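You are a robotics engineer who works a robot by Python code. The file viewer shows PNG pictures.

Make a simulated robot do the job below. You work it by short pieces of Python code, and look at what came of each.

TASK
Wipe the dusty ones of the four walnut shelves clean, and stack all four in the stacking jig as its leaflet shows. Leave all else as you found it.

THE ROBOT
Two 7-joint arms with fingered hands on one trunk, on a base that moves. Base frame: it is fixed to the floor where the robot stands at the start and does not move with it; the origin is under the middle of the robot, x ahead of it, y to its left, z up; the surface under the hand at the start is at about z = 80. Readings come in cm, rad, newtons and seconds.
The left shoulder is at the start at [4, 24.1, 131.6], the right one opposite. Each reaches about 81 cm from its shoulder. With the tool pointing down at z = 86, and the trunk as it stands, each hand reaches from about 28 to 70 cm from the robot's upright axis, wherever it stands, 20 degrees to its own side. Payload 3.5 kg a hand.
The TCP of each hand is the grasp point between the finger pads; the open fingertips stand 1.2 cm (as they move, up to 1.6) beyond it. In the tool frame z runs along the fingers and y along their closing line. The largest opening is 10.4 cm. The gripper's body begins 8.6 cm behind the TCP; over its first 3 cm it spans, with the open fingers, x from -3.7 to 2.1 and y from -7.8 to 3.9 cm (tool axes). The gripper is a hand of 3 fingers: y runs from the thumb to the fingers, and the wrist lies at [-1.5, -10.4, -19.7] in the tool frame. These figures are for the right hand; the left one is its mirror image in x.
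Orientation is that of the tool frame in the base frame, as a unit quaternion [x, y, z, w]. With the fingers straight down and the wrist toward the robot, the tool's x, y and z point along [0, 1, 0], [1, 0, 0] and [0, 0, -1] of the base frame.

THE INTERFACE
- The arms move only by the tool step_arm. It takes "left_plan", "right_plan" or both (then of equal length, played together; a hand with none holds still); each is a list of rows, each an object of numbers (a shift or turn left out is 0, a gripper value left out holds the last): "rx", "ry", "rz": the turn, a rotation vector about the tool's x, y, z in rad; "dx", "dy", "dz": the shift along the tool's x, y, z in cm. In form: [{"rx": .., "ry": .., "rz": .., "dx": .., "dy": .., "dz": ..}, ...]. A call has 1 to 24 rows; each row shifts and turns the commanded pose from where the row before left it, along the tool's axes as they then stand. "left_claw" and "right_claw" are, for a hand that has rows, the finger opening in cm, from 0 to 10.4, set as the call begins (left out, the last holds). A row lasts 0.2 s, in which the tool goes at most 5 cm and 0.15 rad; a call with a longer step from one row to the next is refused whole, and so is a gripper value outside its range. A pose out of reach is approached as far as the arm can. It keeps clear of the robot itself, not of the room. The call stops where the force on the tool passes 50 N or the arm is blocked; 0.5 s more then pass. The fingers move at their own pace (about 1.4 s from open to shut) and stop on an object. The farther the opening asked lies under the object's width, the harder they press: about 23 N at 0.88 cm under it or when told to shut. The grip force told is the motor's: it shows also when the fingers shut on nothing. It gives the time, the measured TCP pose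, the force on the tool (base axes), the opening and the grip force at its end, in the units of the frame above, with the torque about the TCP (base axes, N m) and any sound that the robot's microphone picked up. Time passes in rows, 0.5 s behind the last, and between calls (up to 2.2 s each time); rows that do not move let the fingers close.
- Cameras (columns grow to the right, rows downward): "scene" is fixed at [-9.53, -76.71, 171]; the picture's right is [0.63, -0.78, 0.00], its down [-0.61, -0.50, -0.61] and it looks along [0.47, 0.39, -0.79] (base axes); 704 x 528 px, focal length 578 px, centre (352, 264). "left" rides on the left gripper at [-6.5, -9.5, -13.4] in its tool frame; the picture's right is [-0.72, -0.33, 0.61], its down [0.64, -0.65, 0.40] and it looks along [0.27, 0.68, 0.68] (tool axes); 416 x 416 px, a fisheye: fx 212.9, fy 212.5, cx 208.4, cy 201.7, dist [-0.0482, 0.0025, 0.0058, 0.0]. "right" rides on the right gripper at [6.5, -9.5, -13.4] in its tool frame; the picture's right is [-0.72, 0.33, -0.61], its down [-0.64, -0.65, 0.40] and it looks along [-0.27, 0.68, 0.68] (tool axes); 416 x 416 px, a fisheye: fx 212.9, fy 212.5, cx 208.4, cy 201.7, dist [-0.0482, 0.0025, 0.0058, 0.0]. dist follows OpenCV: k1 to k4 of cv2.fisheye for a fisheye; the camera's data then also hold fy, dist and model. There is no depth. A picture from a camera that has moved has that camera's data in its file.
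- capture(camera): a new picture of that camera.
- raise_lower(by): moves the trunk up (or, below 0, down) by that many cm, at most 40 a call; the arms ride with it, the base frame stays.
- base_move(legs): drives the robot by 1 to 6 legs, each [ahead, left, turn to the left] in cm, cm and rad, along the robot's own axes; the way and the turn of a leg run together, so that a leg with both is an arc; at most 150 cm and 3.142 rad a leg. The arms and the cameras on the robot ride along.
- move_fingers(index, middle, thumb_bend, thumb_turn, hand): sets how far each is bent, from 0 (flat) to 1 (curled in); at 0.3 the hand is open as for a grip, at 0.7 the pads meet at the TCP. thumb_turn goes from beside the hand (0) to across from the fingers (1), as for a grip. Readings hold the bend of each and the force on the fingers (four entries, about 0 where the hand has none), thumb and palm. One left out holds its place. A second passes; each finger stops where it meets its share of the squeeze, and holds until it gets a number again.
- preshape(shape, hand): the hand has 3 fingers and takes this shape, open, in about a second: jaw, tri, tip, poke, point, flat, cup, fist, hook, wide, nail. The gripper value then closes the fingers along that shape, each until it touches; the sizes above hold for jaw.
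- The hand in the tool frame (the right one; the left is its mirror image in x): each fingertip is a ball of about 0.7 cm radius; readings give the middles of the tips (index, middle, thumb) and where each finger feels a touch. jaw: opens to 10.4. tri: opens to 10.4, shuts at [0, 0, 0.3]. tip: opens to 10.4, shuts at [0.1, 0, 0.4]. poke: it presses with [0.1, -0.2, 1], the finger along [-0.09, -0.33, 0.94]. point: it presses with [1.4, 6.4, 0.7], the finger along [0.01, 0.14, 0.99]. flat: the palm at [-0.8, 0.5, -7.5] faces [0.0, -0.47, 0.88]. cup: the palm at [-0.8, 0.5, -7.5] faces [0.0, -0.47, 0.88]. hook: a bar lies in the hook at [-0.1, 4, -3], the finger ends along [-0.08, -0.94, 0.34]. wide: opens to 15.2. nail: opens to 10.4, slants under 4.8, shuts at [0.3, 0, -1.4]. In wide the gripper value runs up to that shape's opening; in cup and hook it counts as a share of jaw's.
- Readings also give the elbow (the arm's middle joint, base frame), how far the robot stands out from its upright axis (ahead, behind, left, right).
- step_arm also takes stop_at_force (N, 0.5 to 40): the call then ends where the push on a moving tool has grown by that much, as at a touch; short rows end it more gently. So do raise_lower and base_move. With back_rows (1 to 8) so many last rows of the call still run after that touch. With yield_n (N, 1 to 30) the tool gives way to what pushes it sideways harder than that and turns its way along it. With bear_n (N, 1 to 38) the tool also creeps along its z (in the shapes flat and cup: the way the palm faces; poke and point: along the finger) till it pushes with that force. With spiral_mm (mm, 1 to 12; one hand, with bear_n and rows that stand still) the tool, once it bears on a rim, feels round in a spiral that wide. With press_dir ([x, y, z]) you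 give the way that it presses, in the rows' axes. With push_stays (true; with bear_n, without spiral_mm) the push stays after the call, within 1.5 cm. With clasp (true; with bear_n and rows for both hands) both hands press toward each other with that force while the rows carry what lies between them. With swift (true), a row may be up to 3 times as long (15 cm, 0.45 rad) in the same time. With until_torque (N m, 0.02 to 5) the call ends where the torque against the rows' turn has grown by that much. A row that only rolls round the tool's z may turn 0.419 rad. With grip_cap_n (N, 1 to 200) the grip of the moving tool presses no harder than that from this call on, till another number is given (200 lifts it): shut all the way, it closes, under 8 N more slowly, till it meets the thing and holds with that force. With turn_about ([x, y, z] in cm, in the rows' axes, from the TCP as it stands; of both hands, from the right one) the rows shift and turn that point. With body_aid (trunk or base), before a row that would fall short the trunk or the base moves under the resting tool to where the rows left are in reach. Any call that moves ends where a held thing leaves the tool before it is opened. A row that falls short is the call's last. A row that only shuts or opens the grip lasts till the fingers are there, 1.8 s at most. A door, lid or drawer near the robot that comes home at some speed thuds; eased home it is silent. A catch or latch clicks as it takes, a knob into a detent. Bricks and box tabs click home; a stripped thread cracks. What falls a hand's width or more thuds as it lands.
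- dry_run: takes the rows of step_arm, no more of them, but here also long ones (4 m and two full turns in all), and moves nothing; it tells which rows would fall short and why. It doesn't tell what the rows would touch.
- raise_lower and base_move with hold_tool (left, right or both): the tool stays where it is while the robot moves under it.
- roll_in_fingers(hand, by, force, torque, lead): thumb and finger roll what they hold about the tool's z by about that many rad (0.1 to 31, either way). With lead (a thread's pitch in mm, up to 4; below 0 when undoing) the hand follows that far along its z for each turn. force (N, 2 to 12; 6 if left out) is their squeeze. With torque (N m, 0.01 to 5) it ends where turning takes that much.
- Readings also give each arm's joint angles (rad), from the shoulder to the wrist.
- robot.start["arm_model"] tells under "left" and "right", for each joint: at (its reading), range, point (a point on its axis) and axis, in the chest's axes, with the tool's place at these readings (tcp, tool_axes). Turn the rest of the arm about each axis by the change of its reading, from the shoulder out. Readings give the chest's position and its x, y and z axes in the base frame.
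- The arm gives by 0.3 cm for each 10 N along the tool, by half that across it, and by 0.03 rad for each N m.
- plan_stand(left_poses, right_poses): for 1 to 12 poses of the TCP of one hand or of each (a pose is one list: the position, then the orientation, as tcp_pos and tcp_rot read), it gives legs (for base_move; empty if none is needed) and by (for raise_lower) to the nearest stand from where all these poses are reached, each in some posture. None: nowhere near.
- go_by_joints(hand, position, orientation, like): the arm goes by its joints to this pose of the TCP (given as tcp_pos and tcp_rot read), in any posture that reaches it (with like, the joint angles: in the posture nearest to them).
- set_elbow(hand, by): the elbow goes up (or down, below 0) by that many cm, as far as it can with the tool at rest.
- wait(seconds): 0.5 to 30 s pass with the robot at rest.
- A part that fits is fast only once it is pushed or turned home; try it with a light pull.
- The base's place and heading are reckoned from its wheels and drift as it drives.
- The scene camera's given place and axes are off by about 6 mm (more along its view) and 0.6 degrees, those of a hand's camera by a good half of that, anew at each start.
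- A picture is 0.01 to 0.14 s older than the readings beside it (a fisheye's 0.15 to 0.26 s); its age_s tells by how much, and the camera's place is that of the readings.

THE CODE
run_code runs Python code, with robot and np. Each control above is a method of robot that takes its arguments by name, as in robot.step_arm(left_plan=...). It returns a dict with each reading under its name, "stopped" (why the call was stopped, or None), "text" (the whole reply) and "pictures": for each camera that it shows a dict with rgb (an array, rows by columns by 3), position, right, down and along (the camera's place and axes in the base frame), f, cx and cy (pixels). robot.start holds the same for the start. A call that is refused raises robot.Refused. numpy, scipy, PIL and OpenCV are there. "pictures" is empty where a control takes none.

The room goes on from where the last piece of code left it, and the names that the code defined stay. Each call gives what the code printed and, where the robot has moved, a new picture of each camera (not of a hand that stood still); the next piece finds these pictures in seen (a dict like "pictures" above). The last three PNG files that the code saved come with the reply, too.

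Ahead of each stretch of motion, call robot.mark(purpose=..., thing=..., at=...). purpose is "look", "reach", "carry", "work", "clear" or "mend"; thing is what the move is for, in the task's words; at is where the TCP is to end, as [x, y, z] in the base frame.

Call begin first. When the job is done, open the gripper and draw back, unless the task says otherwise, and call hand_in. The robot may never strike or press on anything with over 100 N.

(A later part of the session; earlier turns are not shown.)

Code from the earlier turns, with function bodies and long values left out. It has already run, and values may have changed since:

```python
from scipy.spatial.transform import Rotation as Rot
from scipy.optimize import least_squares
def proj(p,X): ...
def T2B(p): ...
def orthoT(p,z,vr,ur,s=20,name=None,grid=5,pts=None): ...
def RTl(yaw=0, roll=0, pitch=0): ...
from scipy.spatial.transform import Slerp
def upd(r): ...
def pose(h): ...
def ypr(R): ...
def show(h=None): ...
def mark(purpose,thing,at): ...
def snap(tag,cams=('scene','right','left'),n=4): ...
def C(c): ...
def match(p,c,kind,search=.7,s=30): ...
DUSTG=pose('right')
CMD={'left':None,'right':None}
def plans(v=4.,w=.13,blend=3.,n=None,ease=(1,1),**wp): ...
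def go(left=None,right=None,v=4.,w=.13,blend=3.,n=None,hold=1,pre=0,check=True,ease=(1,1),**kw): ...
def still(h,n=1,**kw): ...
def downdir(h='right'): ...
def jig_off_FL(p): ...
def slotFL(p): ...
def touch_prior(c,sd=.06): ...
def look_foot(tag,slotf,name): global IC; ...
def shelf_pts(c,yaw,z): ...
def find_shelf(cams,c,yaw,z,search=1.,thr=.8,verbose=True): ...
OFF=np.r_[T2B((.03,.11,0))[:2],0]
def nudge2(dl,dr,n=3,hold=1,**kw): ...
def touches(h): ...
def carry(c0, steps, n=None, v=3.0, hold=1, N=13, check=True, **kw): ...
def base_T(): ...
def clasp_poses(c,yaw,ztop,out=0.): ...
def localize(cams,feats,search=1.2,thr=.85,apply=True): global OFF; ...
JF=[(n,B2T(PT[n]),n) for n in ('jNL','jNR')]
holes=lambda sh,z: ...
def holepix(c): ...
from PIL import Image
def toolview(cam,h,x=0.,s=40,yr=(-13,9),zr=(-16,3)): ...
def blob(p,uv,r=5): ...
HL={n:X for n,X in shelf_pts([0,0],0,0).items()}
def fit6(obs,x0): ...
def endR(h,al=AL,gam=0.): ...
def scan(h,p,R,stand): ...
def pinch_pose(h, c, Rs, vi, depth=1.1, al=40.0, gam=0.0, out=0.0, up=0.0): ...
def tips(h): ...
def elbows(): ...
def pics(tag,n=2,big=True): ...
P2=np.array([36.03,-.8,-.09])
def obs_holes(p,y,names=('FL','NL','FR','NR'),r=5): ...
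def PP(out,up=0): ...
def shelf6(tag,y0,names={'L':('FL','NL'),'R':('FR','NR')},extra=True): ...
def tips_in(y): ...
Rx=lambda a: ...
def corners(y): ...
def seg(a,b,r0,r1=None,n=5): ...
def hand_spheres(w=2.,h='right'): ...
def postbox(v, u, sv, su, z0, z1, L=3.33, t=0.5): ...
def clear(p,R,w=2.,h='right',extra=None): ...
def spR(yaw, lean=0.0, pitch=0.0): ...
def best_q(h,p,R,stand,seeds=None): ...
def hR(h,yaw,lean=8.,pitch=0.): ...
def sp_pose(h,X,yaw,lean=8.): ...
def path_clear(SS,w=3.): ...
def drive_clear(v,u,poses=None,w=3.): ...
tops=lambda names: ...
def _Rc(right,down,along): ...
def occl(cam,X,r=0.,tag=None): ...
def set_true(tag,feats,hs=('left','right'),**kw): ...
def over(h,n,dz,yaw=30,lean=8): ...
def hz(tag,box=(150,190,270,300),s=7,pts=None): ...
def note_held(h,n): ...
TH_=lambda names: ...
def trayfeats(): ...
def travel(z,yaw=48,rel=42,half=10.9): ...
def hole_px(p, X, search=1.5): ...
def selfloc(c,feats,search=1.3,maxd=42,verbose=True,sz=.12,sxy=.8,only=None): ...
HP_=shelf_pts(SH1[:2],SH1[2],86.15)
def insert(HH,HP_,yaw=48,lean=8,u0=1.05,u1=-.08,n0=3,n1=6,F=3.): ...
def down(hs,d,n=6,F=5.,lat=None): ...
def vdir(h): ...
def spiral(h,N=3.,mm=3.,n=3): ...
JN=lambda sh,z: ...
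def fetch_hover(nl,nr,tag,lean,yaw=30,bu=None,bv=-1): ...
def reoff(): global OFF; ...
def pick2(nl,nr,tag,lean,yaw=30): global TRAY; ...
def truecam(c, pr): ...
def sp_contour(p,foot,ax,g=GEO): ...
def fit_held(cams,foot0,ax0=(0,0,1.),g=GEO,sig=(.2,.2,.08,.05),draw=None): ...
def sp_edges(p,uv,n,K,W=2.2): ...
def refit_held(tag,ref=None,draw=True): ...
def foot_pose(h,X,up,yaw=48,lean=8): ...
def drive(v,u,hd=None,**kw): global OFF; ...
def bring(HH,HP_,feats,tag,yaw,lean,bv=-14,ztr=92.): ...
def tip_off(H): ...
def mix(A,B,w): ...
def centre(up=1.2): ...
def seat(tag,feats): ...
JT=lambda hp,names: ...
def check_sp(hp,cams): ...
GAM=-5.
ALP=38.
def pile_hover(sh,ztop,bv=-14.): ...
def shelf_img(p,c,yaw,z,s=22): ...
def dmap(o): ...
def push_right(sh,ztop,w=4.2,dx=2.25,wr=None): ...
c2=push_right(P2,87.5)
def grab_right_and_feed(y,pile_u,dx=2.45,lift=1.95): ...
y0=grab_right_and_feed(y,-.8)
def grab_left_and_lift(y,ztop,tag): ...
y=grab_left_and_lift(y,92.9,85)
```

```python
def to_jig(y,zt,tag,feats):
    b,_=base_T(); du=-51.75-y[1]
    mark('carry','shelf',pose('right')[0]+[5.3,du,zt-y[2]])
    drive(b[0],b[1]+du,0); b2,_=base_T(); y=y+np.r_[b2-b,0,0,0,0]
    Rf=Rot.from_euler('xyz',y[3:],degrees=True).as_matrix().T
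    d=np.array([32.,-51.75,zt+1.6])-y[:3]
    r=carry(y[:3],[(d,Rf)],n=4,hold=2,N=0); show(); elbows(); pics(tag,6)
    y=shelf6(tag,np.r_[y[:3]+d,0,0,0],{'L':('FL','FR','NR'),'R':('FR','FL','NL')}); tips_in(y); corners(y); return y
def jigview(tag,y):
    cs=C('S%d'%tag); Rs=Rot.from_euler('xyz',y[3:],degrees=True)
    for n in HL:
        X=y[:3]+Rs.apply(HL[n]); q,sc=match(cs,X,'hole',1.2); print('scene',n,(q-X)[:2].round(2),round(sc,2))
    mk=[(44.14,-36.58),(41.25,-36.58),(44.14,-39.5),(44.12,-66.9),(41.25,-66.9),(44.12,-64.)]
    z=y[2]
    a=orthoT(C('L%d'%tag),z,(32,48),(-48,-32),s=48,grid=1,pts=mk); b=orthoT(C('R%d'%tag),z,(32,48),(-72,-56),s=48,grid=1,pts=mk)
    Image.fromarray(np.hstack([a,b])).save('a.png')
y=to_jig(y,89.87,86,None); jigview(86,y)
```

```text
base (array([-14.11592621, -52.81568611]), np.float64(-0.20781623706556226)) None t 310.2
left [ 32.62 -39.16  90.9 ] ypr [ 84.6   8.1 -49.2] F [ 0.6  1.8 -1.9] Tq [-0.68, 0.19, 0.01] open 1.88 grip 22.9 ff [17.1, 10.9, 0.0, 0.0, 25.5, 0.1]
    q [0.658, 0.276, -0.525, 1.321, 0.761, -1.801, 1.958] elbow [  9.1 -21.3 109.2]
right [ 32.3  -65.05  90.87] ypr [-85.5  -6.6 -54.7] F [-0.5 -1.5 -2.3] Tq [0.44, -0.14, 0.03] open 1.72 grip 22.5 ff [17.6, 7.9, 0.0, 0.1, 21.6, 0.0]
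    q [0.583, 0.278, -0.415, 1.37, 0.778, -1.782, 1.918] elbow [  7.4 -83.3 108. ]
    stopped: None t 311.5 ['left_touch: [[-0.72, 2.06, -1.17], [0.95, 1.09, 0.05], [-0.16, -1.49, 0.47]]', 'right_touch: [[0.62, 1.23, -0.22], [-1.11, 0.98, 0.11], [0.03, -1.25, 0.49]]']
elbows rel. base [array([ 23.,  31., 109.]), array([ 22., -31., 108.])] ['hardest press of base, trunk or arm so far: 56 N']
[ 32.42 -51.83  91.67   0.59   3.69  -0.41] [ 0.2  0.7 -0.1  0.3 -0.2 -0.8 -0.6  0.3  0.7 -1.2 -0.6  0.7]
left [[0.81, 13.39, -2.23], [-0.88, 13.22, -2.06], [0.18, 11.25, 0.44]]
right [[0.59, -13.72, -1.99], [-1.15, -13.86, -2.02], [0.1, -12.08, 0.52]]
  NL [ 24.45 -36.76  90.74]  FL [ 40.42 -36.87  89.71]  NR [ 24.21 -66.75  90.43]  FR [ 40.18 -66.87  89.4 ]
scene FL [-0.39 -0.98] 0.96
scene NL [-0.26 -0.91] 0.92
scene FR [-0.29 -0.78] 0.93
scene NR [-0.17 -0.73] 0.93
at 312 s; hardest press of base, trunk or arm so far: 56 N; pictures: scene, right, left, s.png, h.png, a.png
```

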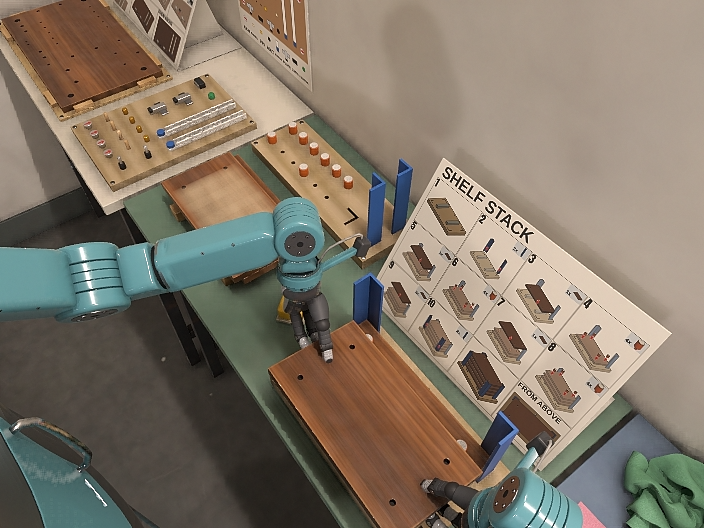

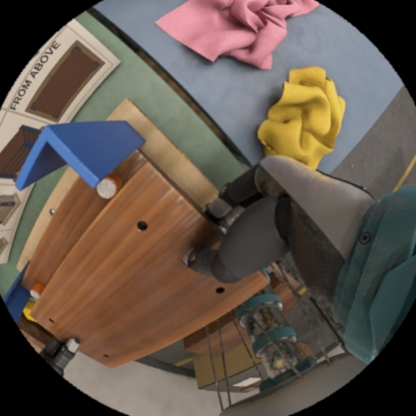

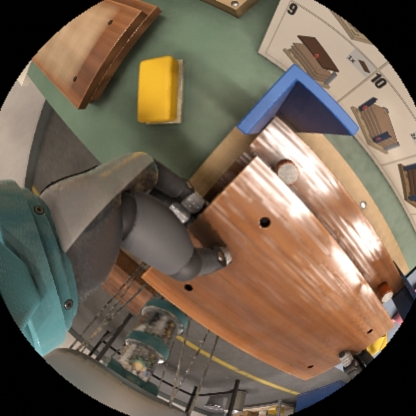

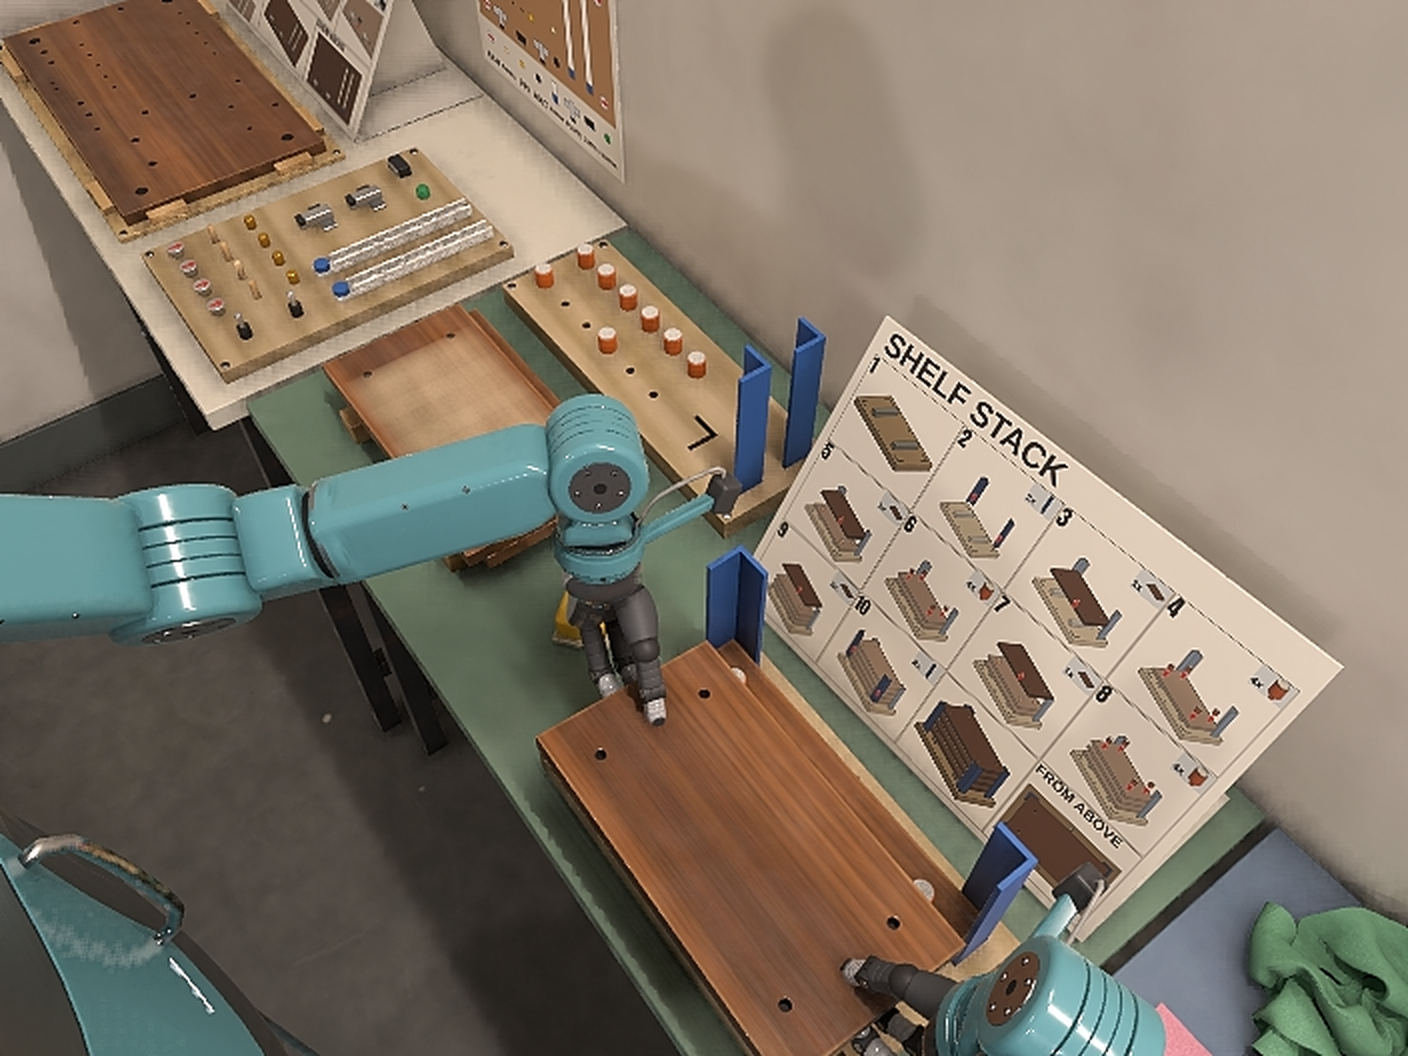

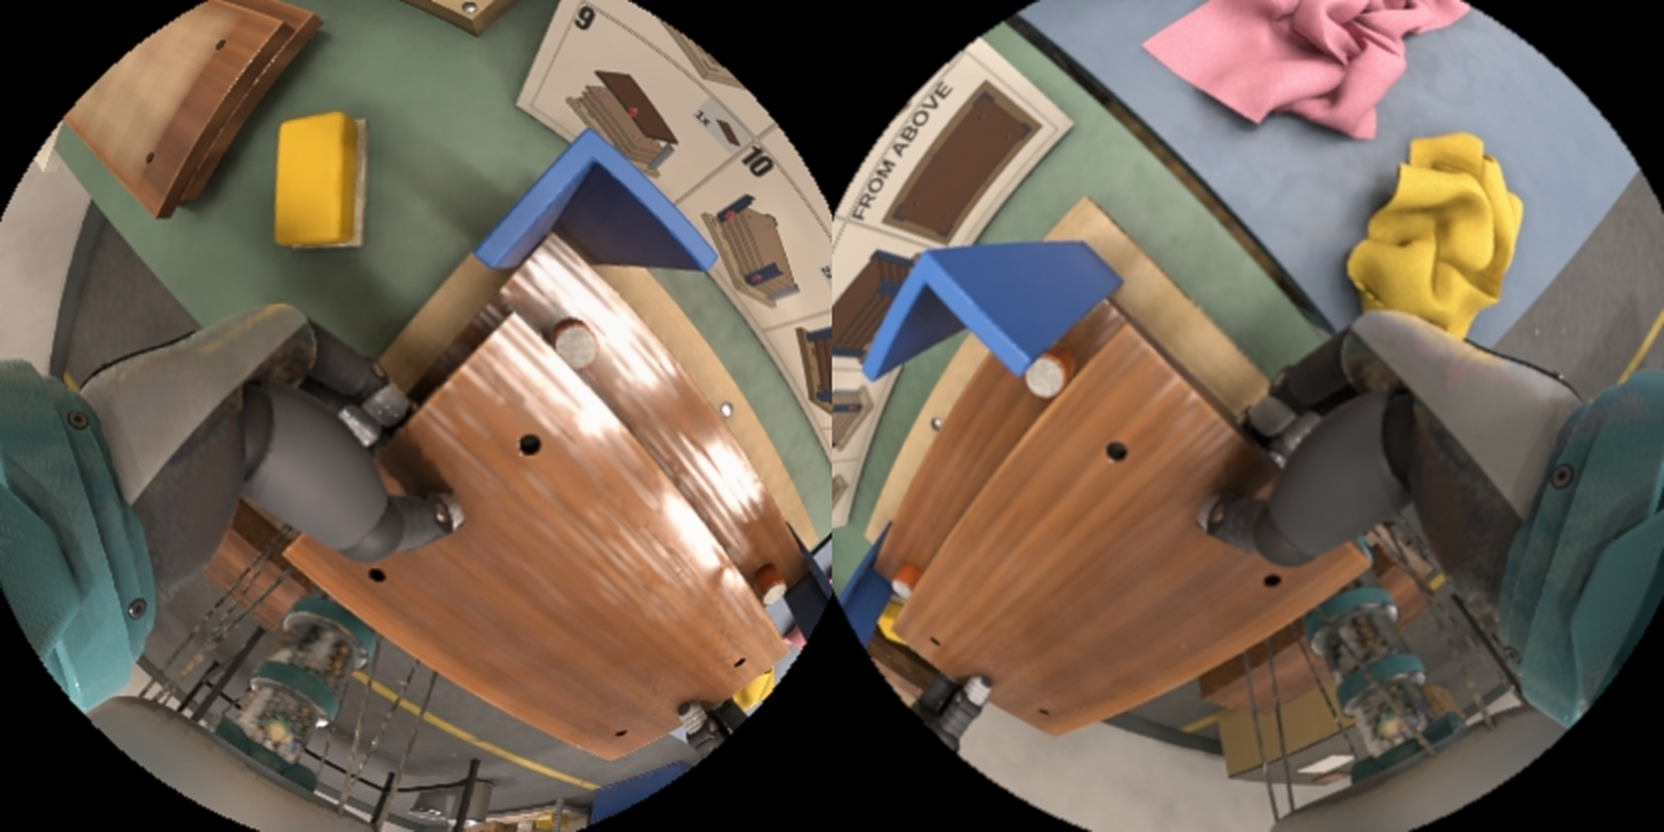

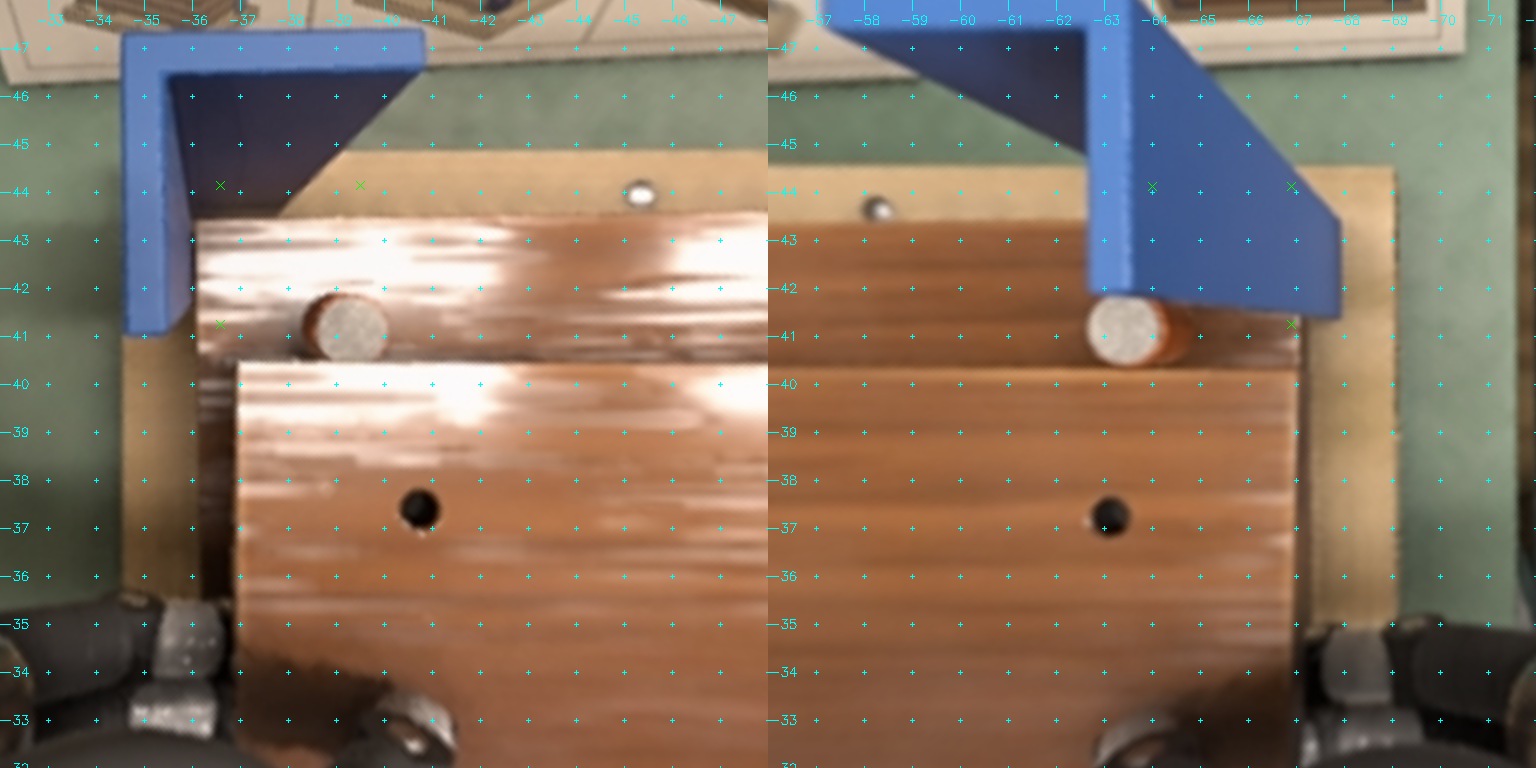

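```python
def shelf_joint(tag,y0,hp,names=('FL','FR'),zt=None):
    # shelf pose in the true bench frame + odometry error, from holes (3 cameras) and the spacers below
    cams={k:C(k+str(tag)) for k in 'SLR'}; Rs=Rot.from_euler('xyz',y0[3:],degrees=True); ob=[]; st=[]
    for k,p in cams.items():
        for n in HL:
            X=y0[:3]+Rs.apply(HL[n]); uv=proj(p,T2B(X)); H_,W_=p['rgb'].shape[:2]
            if not(6<uv[0]<W_-6 and 6<uv[1]<H_-6) or (k!='S' and occl(p,X,.2)): continue
            q,sc=match(p,X,'hole',1.5 if k=='S' else .7)
            if sc>.75: ob.append((k,n,proj(p,T2B(q))))
        if k!='S':
            for n in names:
                X=hp[n]+[0,0,2.12]
                if n[1]!=k: continue
                q,sc=match(p,X,'top',1.5); print(k,n,(q-X)[:2].round(2),round(sc,2))
                if sc>.6: st.append((k,X,proj(p,T2B(q))))
    cen=np.array([36,-51.7,0])
    def tocam(k,X,x):
        if k=='S': return X
        return Rot.from_euler('z',x[8],degrees=True).apply(X-cen)+cen+[x[6],x[7],0]+(x[9:12] if k=='L' else x[12:15])
    def f(x):
        R=Rot.from_euler('xyz',x[3:6],degrees=True)
        return np.concatenate([(proj(cams[k],T2B(tocam(k,x[:3]+R.apply(HL[n]),x)))-uv)/(.15 if k=='S' else .35) for k,n,uv in ob]+[(proj(cams[k],T2B(tocam(k,X,x)))-uv)/.7 for k,X,uv in st]+[x[9:]/.12,[x[8]/.5]])
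    so=least_squares(f,np.r_[y0,np.zeros(9)],loss='soft_l1'); x=so.x
    print([k+n for k,n,_ in ob],'\ntrue',x[:6].round(2),'odo',x[6:9].round(2),'hands',x[9:].round(2),'res',np.abs(so.fun).max().round(1)); corners(x[:6]); return x[:6]
yt=shelf_joint(86,y,HP_)
```

```text
L FL [0.21 0.53] 0.39
R FR [0.1 0.8] 0.76
['SFL', 'SNL', 'SFR', 'SNR', 'LFL', 'LNL', 'LFR', 'LNR', 'RNL', 'RFR', 'RNR'] 
true [ 32.23 -52.57  91.38  -0.21   5.02  -0.43] odo [0.12 0.71 0.1 ] hands [ 0.01 -0.05  0.13 -0.01  0.05  0.08] res 1.1
  NL [ 24.23 -37.51  90.43]  FL [ 40.17 -37.63  89.03]  NR [ 24.01 -67.51  90.54]  FR [ 39.95 -67.63  89.14]
at 312 s; hardest press of base, trunk or arm so far: 56 N; pictures: none, as the robot has not moved
```

```python
def slide_in(yt,y,zt,tag,gain=.75):
    Rf=Rot.from_euler('xyz',[yt[3],yt[4]*gain,yt[5]],degrees=True).as_matrix().T
    d=np.array([35.98,-51.73,zt])-yt[:3]
    mark('carry','shelf',pose('right')[0]+d)
    r=carry(y[:3],[(np.array([.2,d[1],min(0,d[2]+1.3)]),Rf,.3),(d+[0,0,.7],Rf,.4),(d+[0,0,-.08],Rf)],n=10,hold=2,N=0,check=False,stop_at_force=8)
    show(); pics(tag,6); return find_shelf(['S%d'%tag],[35.98,-51.73],0,zt)
SH2=slide_in(yt,y,89.87,87)
y=shelf6(87,np.r_[36.1,-51,89.9,0,0,0],{'L':('FL','FR','NR'),'R':('FR','FL','NL')}); tips_in(y); corners(y)
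```

```text
left [ 36.52 -38.15  89.44] ypr [ 84.7   4.1 -48.6] F [ 0.4  1.  -1.4] Tq [-0.63, 0.1, 0.08] open 1.94 grip 23.5 ff [14.9, 13.1, 0.1, 0.0, 25.3, 0.0]
    q [0.726, 0.246, -0.534, 1.143, 0.717, -1.67, 1.862] elbow [ 10.6 -22.2 110.5]
right [ 36.3  -64.29  89.39] ypr [-84.9  -2.9 -54.9] F [ 0.3  0.4 -0.3] Tq [0.37, -0.17, 0.01] open 1.75 grip 23.3 ff [15.7, 7.4, 0.1, 0.0, 23.2, 0.0]
    q [0.672, 0.222, -0.438, 1.161, 0.737, -1.644, 1.815] elbow [  9.6 -81.5 109.4]
    stopped: None t 314.9 ['left_touch: [[-0.83, 1.91, -1.2], [1.19, 1.08, 0.13], [-0.1, -1.49, 0.45]]', 'right_touch: [[0.5, 1.08, -0.09], [-1.17, 1.05, 0.15], [0.02, -1.2, 0.49]]']
   S87 FL [ 40.85 -40.74] 0.96
   S87 NL [ 31.24 -40.7 ] 0.94
   S87 FR [ 40.66 -62.75] 0.93
   S87 NR [ 31.08 -62.68] 0.95
shelf [ 35.96 -51.72  -0.45] res 0.02
[ 3.611e+01 -5.106e+01  9.002e+01  6.000e-02 -2.200e-01 -2.600e-01] [ 0.2 -0.5  0.3 -0.2  0.4 -0.1  0.4  0.3  0.3  0.5  0.2  0.1]
left [[0.99, 13.6, -2.02], [-0.89, 13.63, -1.89], [0.36, 11.47, 0.71]]
right [[0.75, -13.72, -1.92], [-0.93, -13.85, -1.99], [0.24, -12.09, 0.61]]
  NL [ 28.19 -36.02  88.41]  FL [ 44.19 -36.09  88.47]  NR [ 28.05 -66.02  88.38]  FR [ 44.05 -66.09  88.44]
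at 315 s; hardest press of base, trunk or arm so far: 56 N; pictures: scene, right, left, s.png, h.png
```

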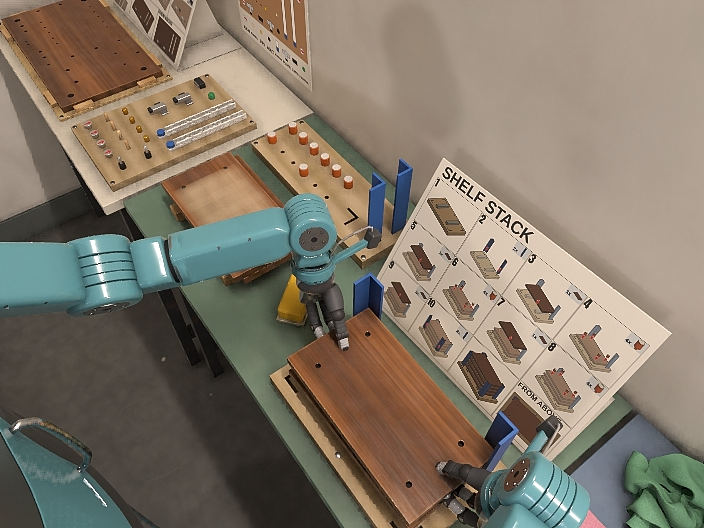

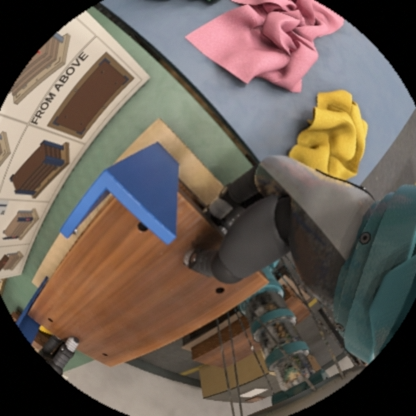

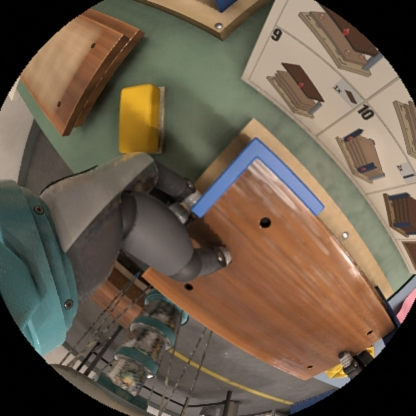

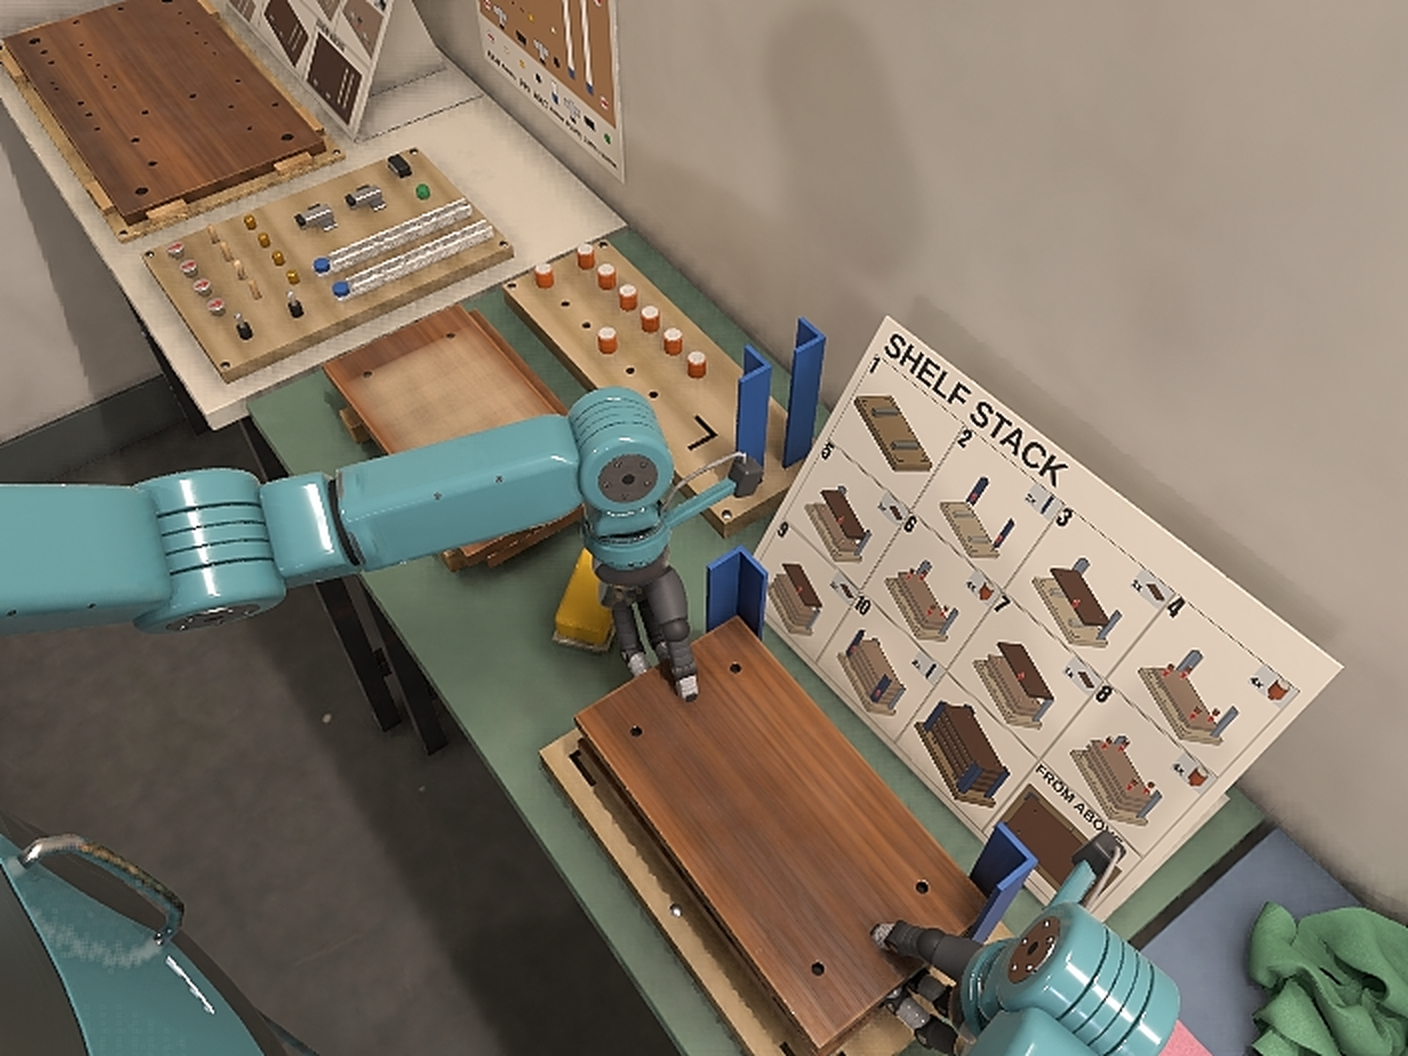

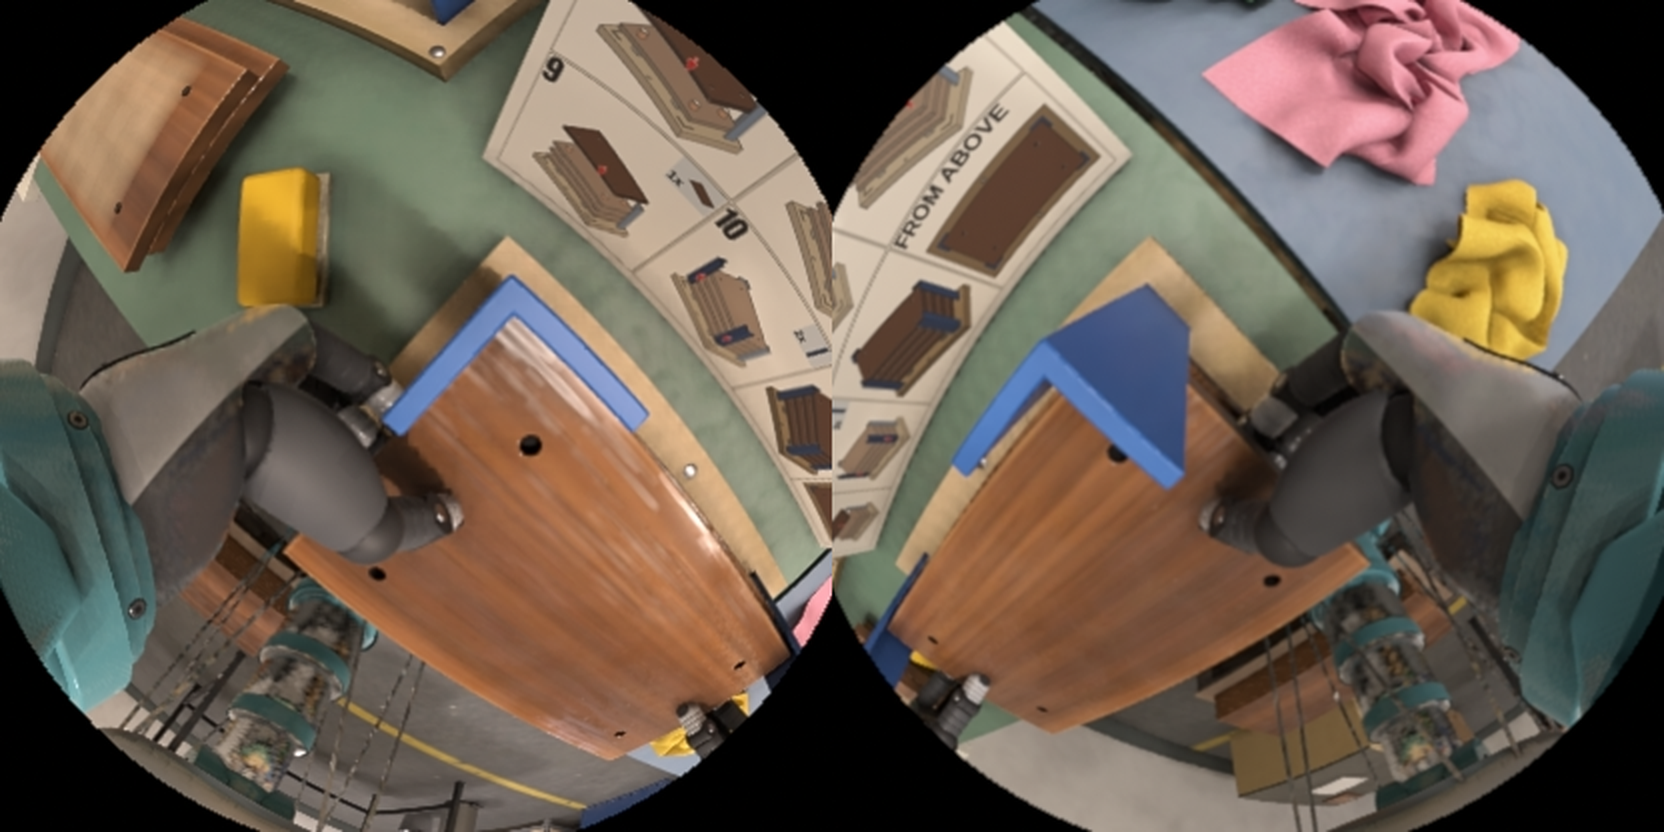

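```python
def release_shelf(dl,dr,tag,zt):
    mark('carry','shelf',pose('right')[0]+dr)
    nudge2(dl,dr,n=2,hold=0)
    CMD['left']=CMD['right']=None
    mark('clear','shelf',pose('right')[0]+[-4,-4.2,3])
    W={h:[(pose(h)[0]+[0,s*3.4,0],pose(h)[1],.8),(pose(h)[0]+[-4,s*4.2,3],pose(h)[1])] for h,s in (('left',1),('right',-1))}
    r=go(**W,n=7,pre=3,hold=0,check=False,left_claw=3.,right_claw=3.,ease=(1,0)); show(); snap(tag,('scene',),6)
    return find_shelf(['S%d'%tag],[35.98,-51.73],0,zt)
SH2=release_shelf(np.array([0,0,-.12]),np.array([.28,0,-.05]),88,89.87)
```

```text
left [ 32.58 -33.87  92.15] ypr [ 84.6   4.2 -48.6] F [-0.3 -0.5  1. ] Tq [-0.01, 0.01, 0.0] open 2.82 grip 0.0 ff [0.0, 0.0, 0.1, 0.1, 0.0, 0.1]
    q [0.593, 0.396, -0.449, 1.457, 0.784, -1.81, 1.908] elbow [  7.  -17.6 109.4]
right [ 32.54 -68.32  92.37] ypr [-84.8  -3.3 -54.6] F [-0.2  1.5 -0.3] Tq [-0.01, 0.05, -0.02] open 3.07 grip 0.1 ff [0.0, 0.0, 0.0, 0.0, 0.1, 0.0]
    q [0.55, 0.347, -0.361, 1.452, 0.798, -1.789, 1.868] elbow [  6.3 -85.6 108.1]
    stopped: None t 320.4 []
   S88 FL [ 40.78 -40.69] 0.97
   S88 NL [ 31.15 -40.71] 0.95
   S88 FR [ 40.82 -62.69] 0.95
   S88 NR [ 31.22 -62.71] 0.94
shelf [ 35.99 -51.7    0.13] res 0.01
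at 320 s; hardest press of base, trunk or arm so far: 56 N; pictures: scene, right, left
```

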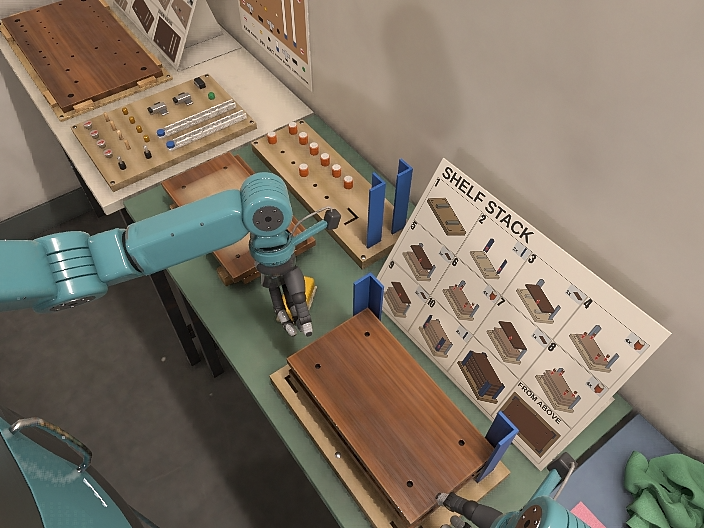

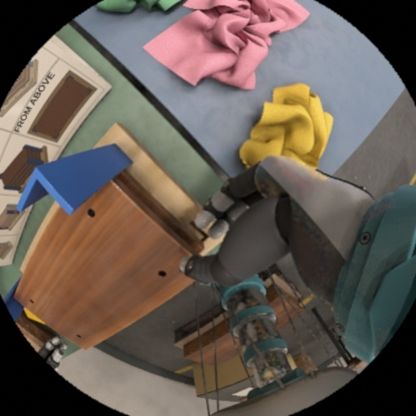

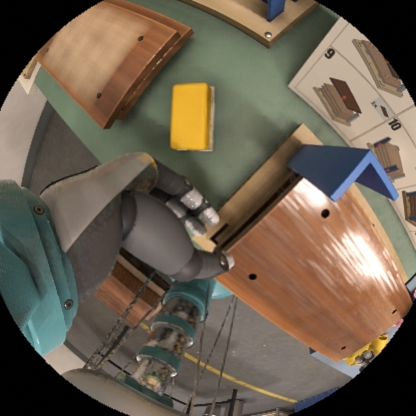

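```python
print(DUSTG, ypr(DUSTG[1]) if isinstance(DUSTG,(tuple,list)) else '')
snap(88,('scene',),8); P3=find_shelf(['S88'],[37.8,-.85],0,85.9,thr=.7)
orthoT(C('S88'),85.9,(26,50),(-20,18),s=30,grid=2,name='a.png')
for st in ((-7,8,0,-8),(-5,6,0,-8)):
    print(st)
    for n,p,R in (('dust',(37.76,-23.7,82.7),RTl(-50.4)),('NL',(34,10.8,88.45),RTl(90)),('FL',(41.4,10.8,88.45),RTl(90)),('NR',(34,-12.5,88.45),RTl(90)),('FR',(41.4,-12.5,88.45),RTl(90))):
        bq=best_q('right',np.array(p),R,st); print('  ',n,None if bq is None else (bq[0].round(2).tolist(),round(bq[1],2),bq[2].round(0).tolist()))
```

```text
(array([ 37.76211433, -23.65517324,  82.77      ]), array([[ 0.77249283,  0.6350133 ,  0.0035971 ],
       [ 0.63502255, -0.77248904, -0.00265435],
       [ 0.00109317,  0.00433471, -0.99999001]])) [-50.57831481   0.06263406   0.24836151]
   S88 FL [42.63 10.41] 0.92
   S88 NL [33.04 10.43] 0.84
   S88 FR [ 42.6  -11.85] -1
   S88 NR [ 33.04 -11.71] 0.85
shelf [37.84 -0.62  0.05] res 0.09
(-7, 8, 0, -8)
   dust ([0.17, 0.04, -0.02, 1.87, -0.45, -1.55, 0.81], np.float64(0.45), [10.0, -25.0, 94.0])
   NL ([0.85, 0.28, -1.02, 1.6, 1.16, -1.25, -0.57], np.float64(0.68), [26.0, -30.0, 104.0])
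   FL ([0.99, 0.15, -0.99, 1.2, 1.27, -1.23, -0.82], np.float64(0.55), [29.0, -26.0, 107.0])
   NR ([0.68, 0.83, -0.77, 1.73, 1.54, -1.3, -1.01], np.float64(0.71), [18.0, -45.0, 107.0])
   FR ([0.88, 0.66, -0.83, 1.34, 1.56, -1.36, -1.17], np.float64(0.64), [24.0, -41.0, 108.0])
(-5, 6, 0, -8)
   dust ([0.11, 0.01, -0.06, 1.94, -0.49, -1.58, 0.83], np.float64(0.41), [8.0, -24.0, 94.0])
   NL ([0.83, 0.25, -1.05, 1.64, 1.1, -1.25, -0.5], np.float64(0.65), [26.0, -29.0, 103.0])
   FL ([0.96, 0.14, -1.02, 1.27, 1.23, -1.22, -0.73], np.float64(0.54), [29.0, -26.0, 106.0])
   NR ([0.61, 0.81, -0.71, 1.83, 1.46, -1.31, -0.92], np.float64(0.68), [17.0, -45.0, 106.0])
   FR ([0.84, 0.68, -0.83, 1.47, 1.53, -1.33, -1.07], np.float64(0.67), [23.0, -41.0, 107.0])
at 320 s; hardest press of base, trunk or arm so far: 56 N; pictures: a.png
```

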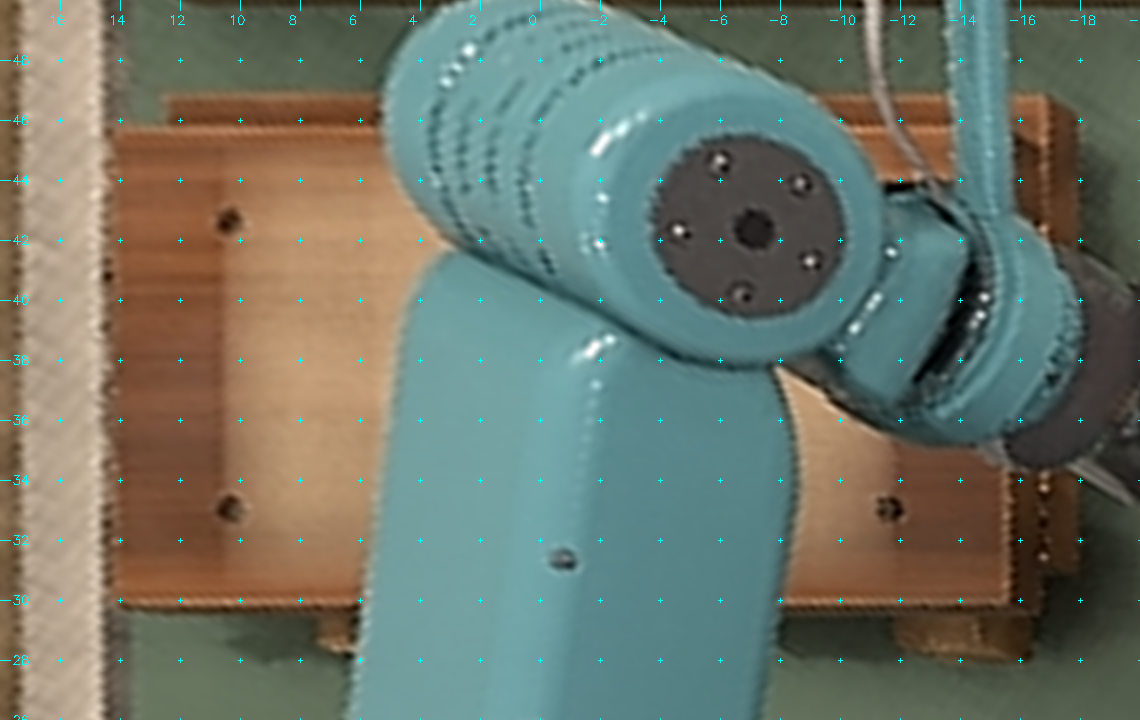

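```python
OFF=OFF+np.r_[T2B([-.12,-.7,0])[:2],0]
b,_=base_T(); CMD['left']=CMD['right']=None
TP={'left':(np.array([b[0]+45,b[1]+27,102.5]),hR('left',30,0)),'right':(np.array([b[0]+45,b[1]-28,100.5]),DUSTG[1])}
W={h:[(pose(h)[0]+[-1,s*3,4],pose(h)[1],3.),TP[h]] for h,s in (('left',1),('right',-1))}
for h in W: W[h][0]=(W[h][0][0],Slerp([0,1],Rot.from_matrix([pose(h)[1],TP[h][1]]))(.25).as_matrix(),3.)
pl,SS=plans(4,.14,3,None,(1,1),**W); path_clear(SS,6.5); drive_clear(-10,6,TP,6.5)
mark('reach','duster',DUSTG[0])
go(**W,v=4,w=.14,hold=0,left_claw=3.2,right_claw=6.5,ease=(0,1)); elbows()
drive(-10,6,0)
r=upd(robot.raise_lower(by=-8)); CMD['left']=CMD['right']=None
r=go(right=[(DUSTG[0]+[0,0,4.2],DUSTG[1])],hold=2); show(); elbows(); pics(89,4)
PILE=holes(P3,85.9)
set_true(89,PILE+JF+holes(SH2,89.87)+trayfeats(),hs=('right',))
```

```text
left min clearance (6.9, 'FL') row 0 [ 32.4 -34.3  92.5]
right min clearance (7.21, 'FR') row 0 [ 32.3 -69.3  92.8]
hand-hand 28.09
left min clearance (10.19, 'FL') row 0 [ 30.8 -25.7 102.5]
right min clearance (3.59, 'FL') row 24 [ 34.3 -32.1 100.5]
hand-hand 37.69
elbows rel. base [array([ 14.,  49., 118.]), array([ 22., -44., 117.])] ['hardest press of base, trunk or arm so far: 56 N']
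base (array([-10.57925367,   7.09053775]), np.float64(0.42243733757834384)) None t 328.2
left [33.71 33.62 94.57] ypr [-29.5   0.1  -0.2] F [-0.5  0.4  0.5] Tq [-0.01, 0.0, -0.02] open 3.03 grip 0.1 ff [0.1, 0.1, 0.0, 0.0, 0.0, 0.0]
    q [0.489, 1.063, -0.499, 2.117, 1.0, -1.131, 0.225] elbow [  2.8  56.2 110.1]
right [ 37.7  -23.69  86.83] ypr [-50.8   0.2   0. ] F [-0.4  0.3 -0.2] Tq [-0.01, 0.01, 0.02] open 6.3 grip 0.0 ff [0.0, 0.0, 0.0, 0.0, 0.0, 0.1]
    q [0.661, 0.716, -0.838, 1.878, 0.232, -1.775, 1.611] elbow [ 10.  -35.7 104.4]
    stopped: None t 330.9 []
elbows rel. base [array([ 14.,  50., 110.]), array([ 20., -42., 104.])] ['hardest press of base, trunk or arm so far: 56 N']
R89 ['FR', 'NR'] shift [ 0.63  0.79 -0.23] turn [-0.04 -0.01 -0.74] res px [0.2 0.2]
    right [ 38.37 -22.72  86.71] [-51.4  -0.    0. ]
at 331 s; hardest press of base, trunk or arm so far: 56 N; pictures: scene, right, left, s.png, h.png
```

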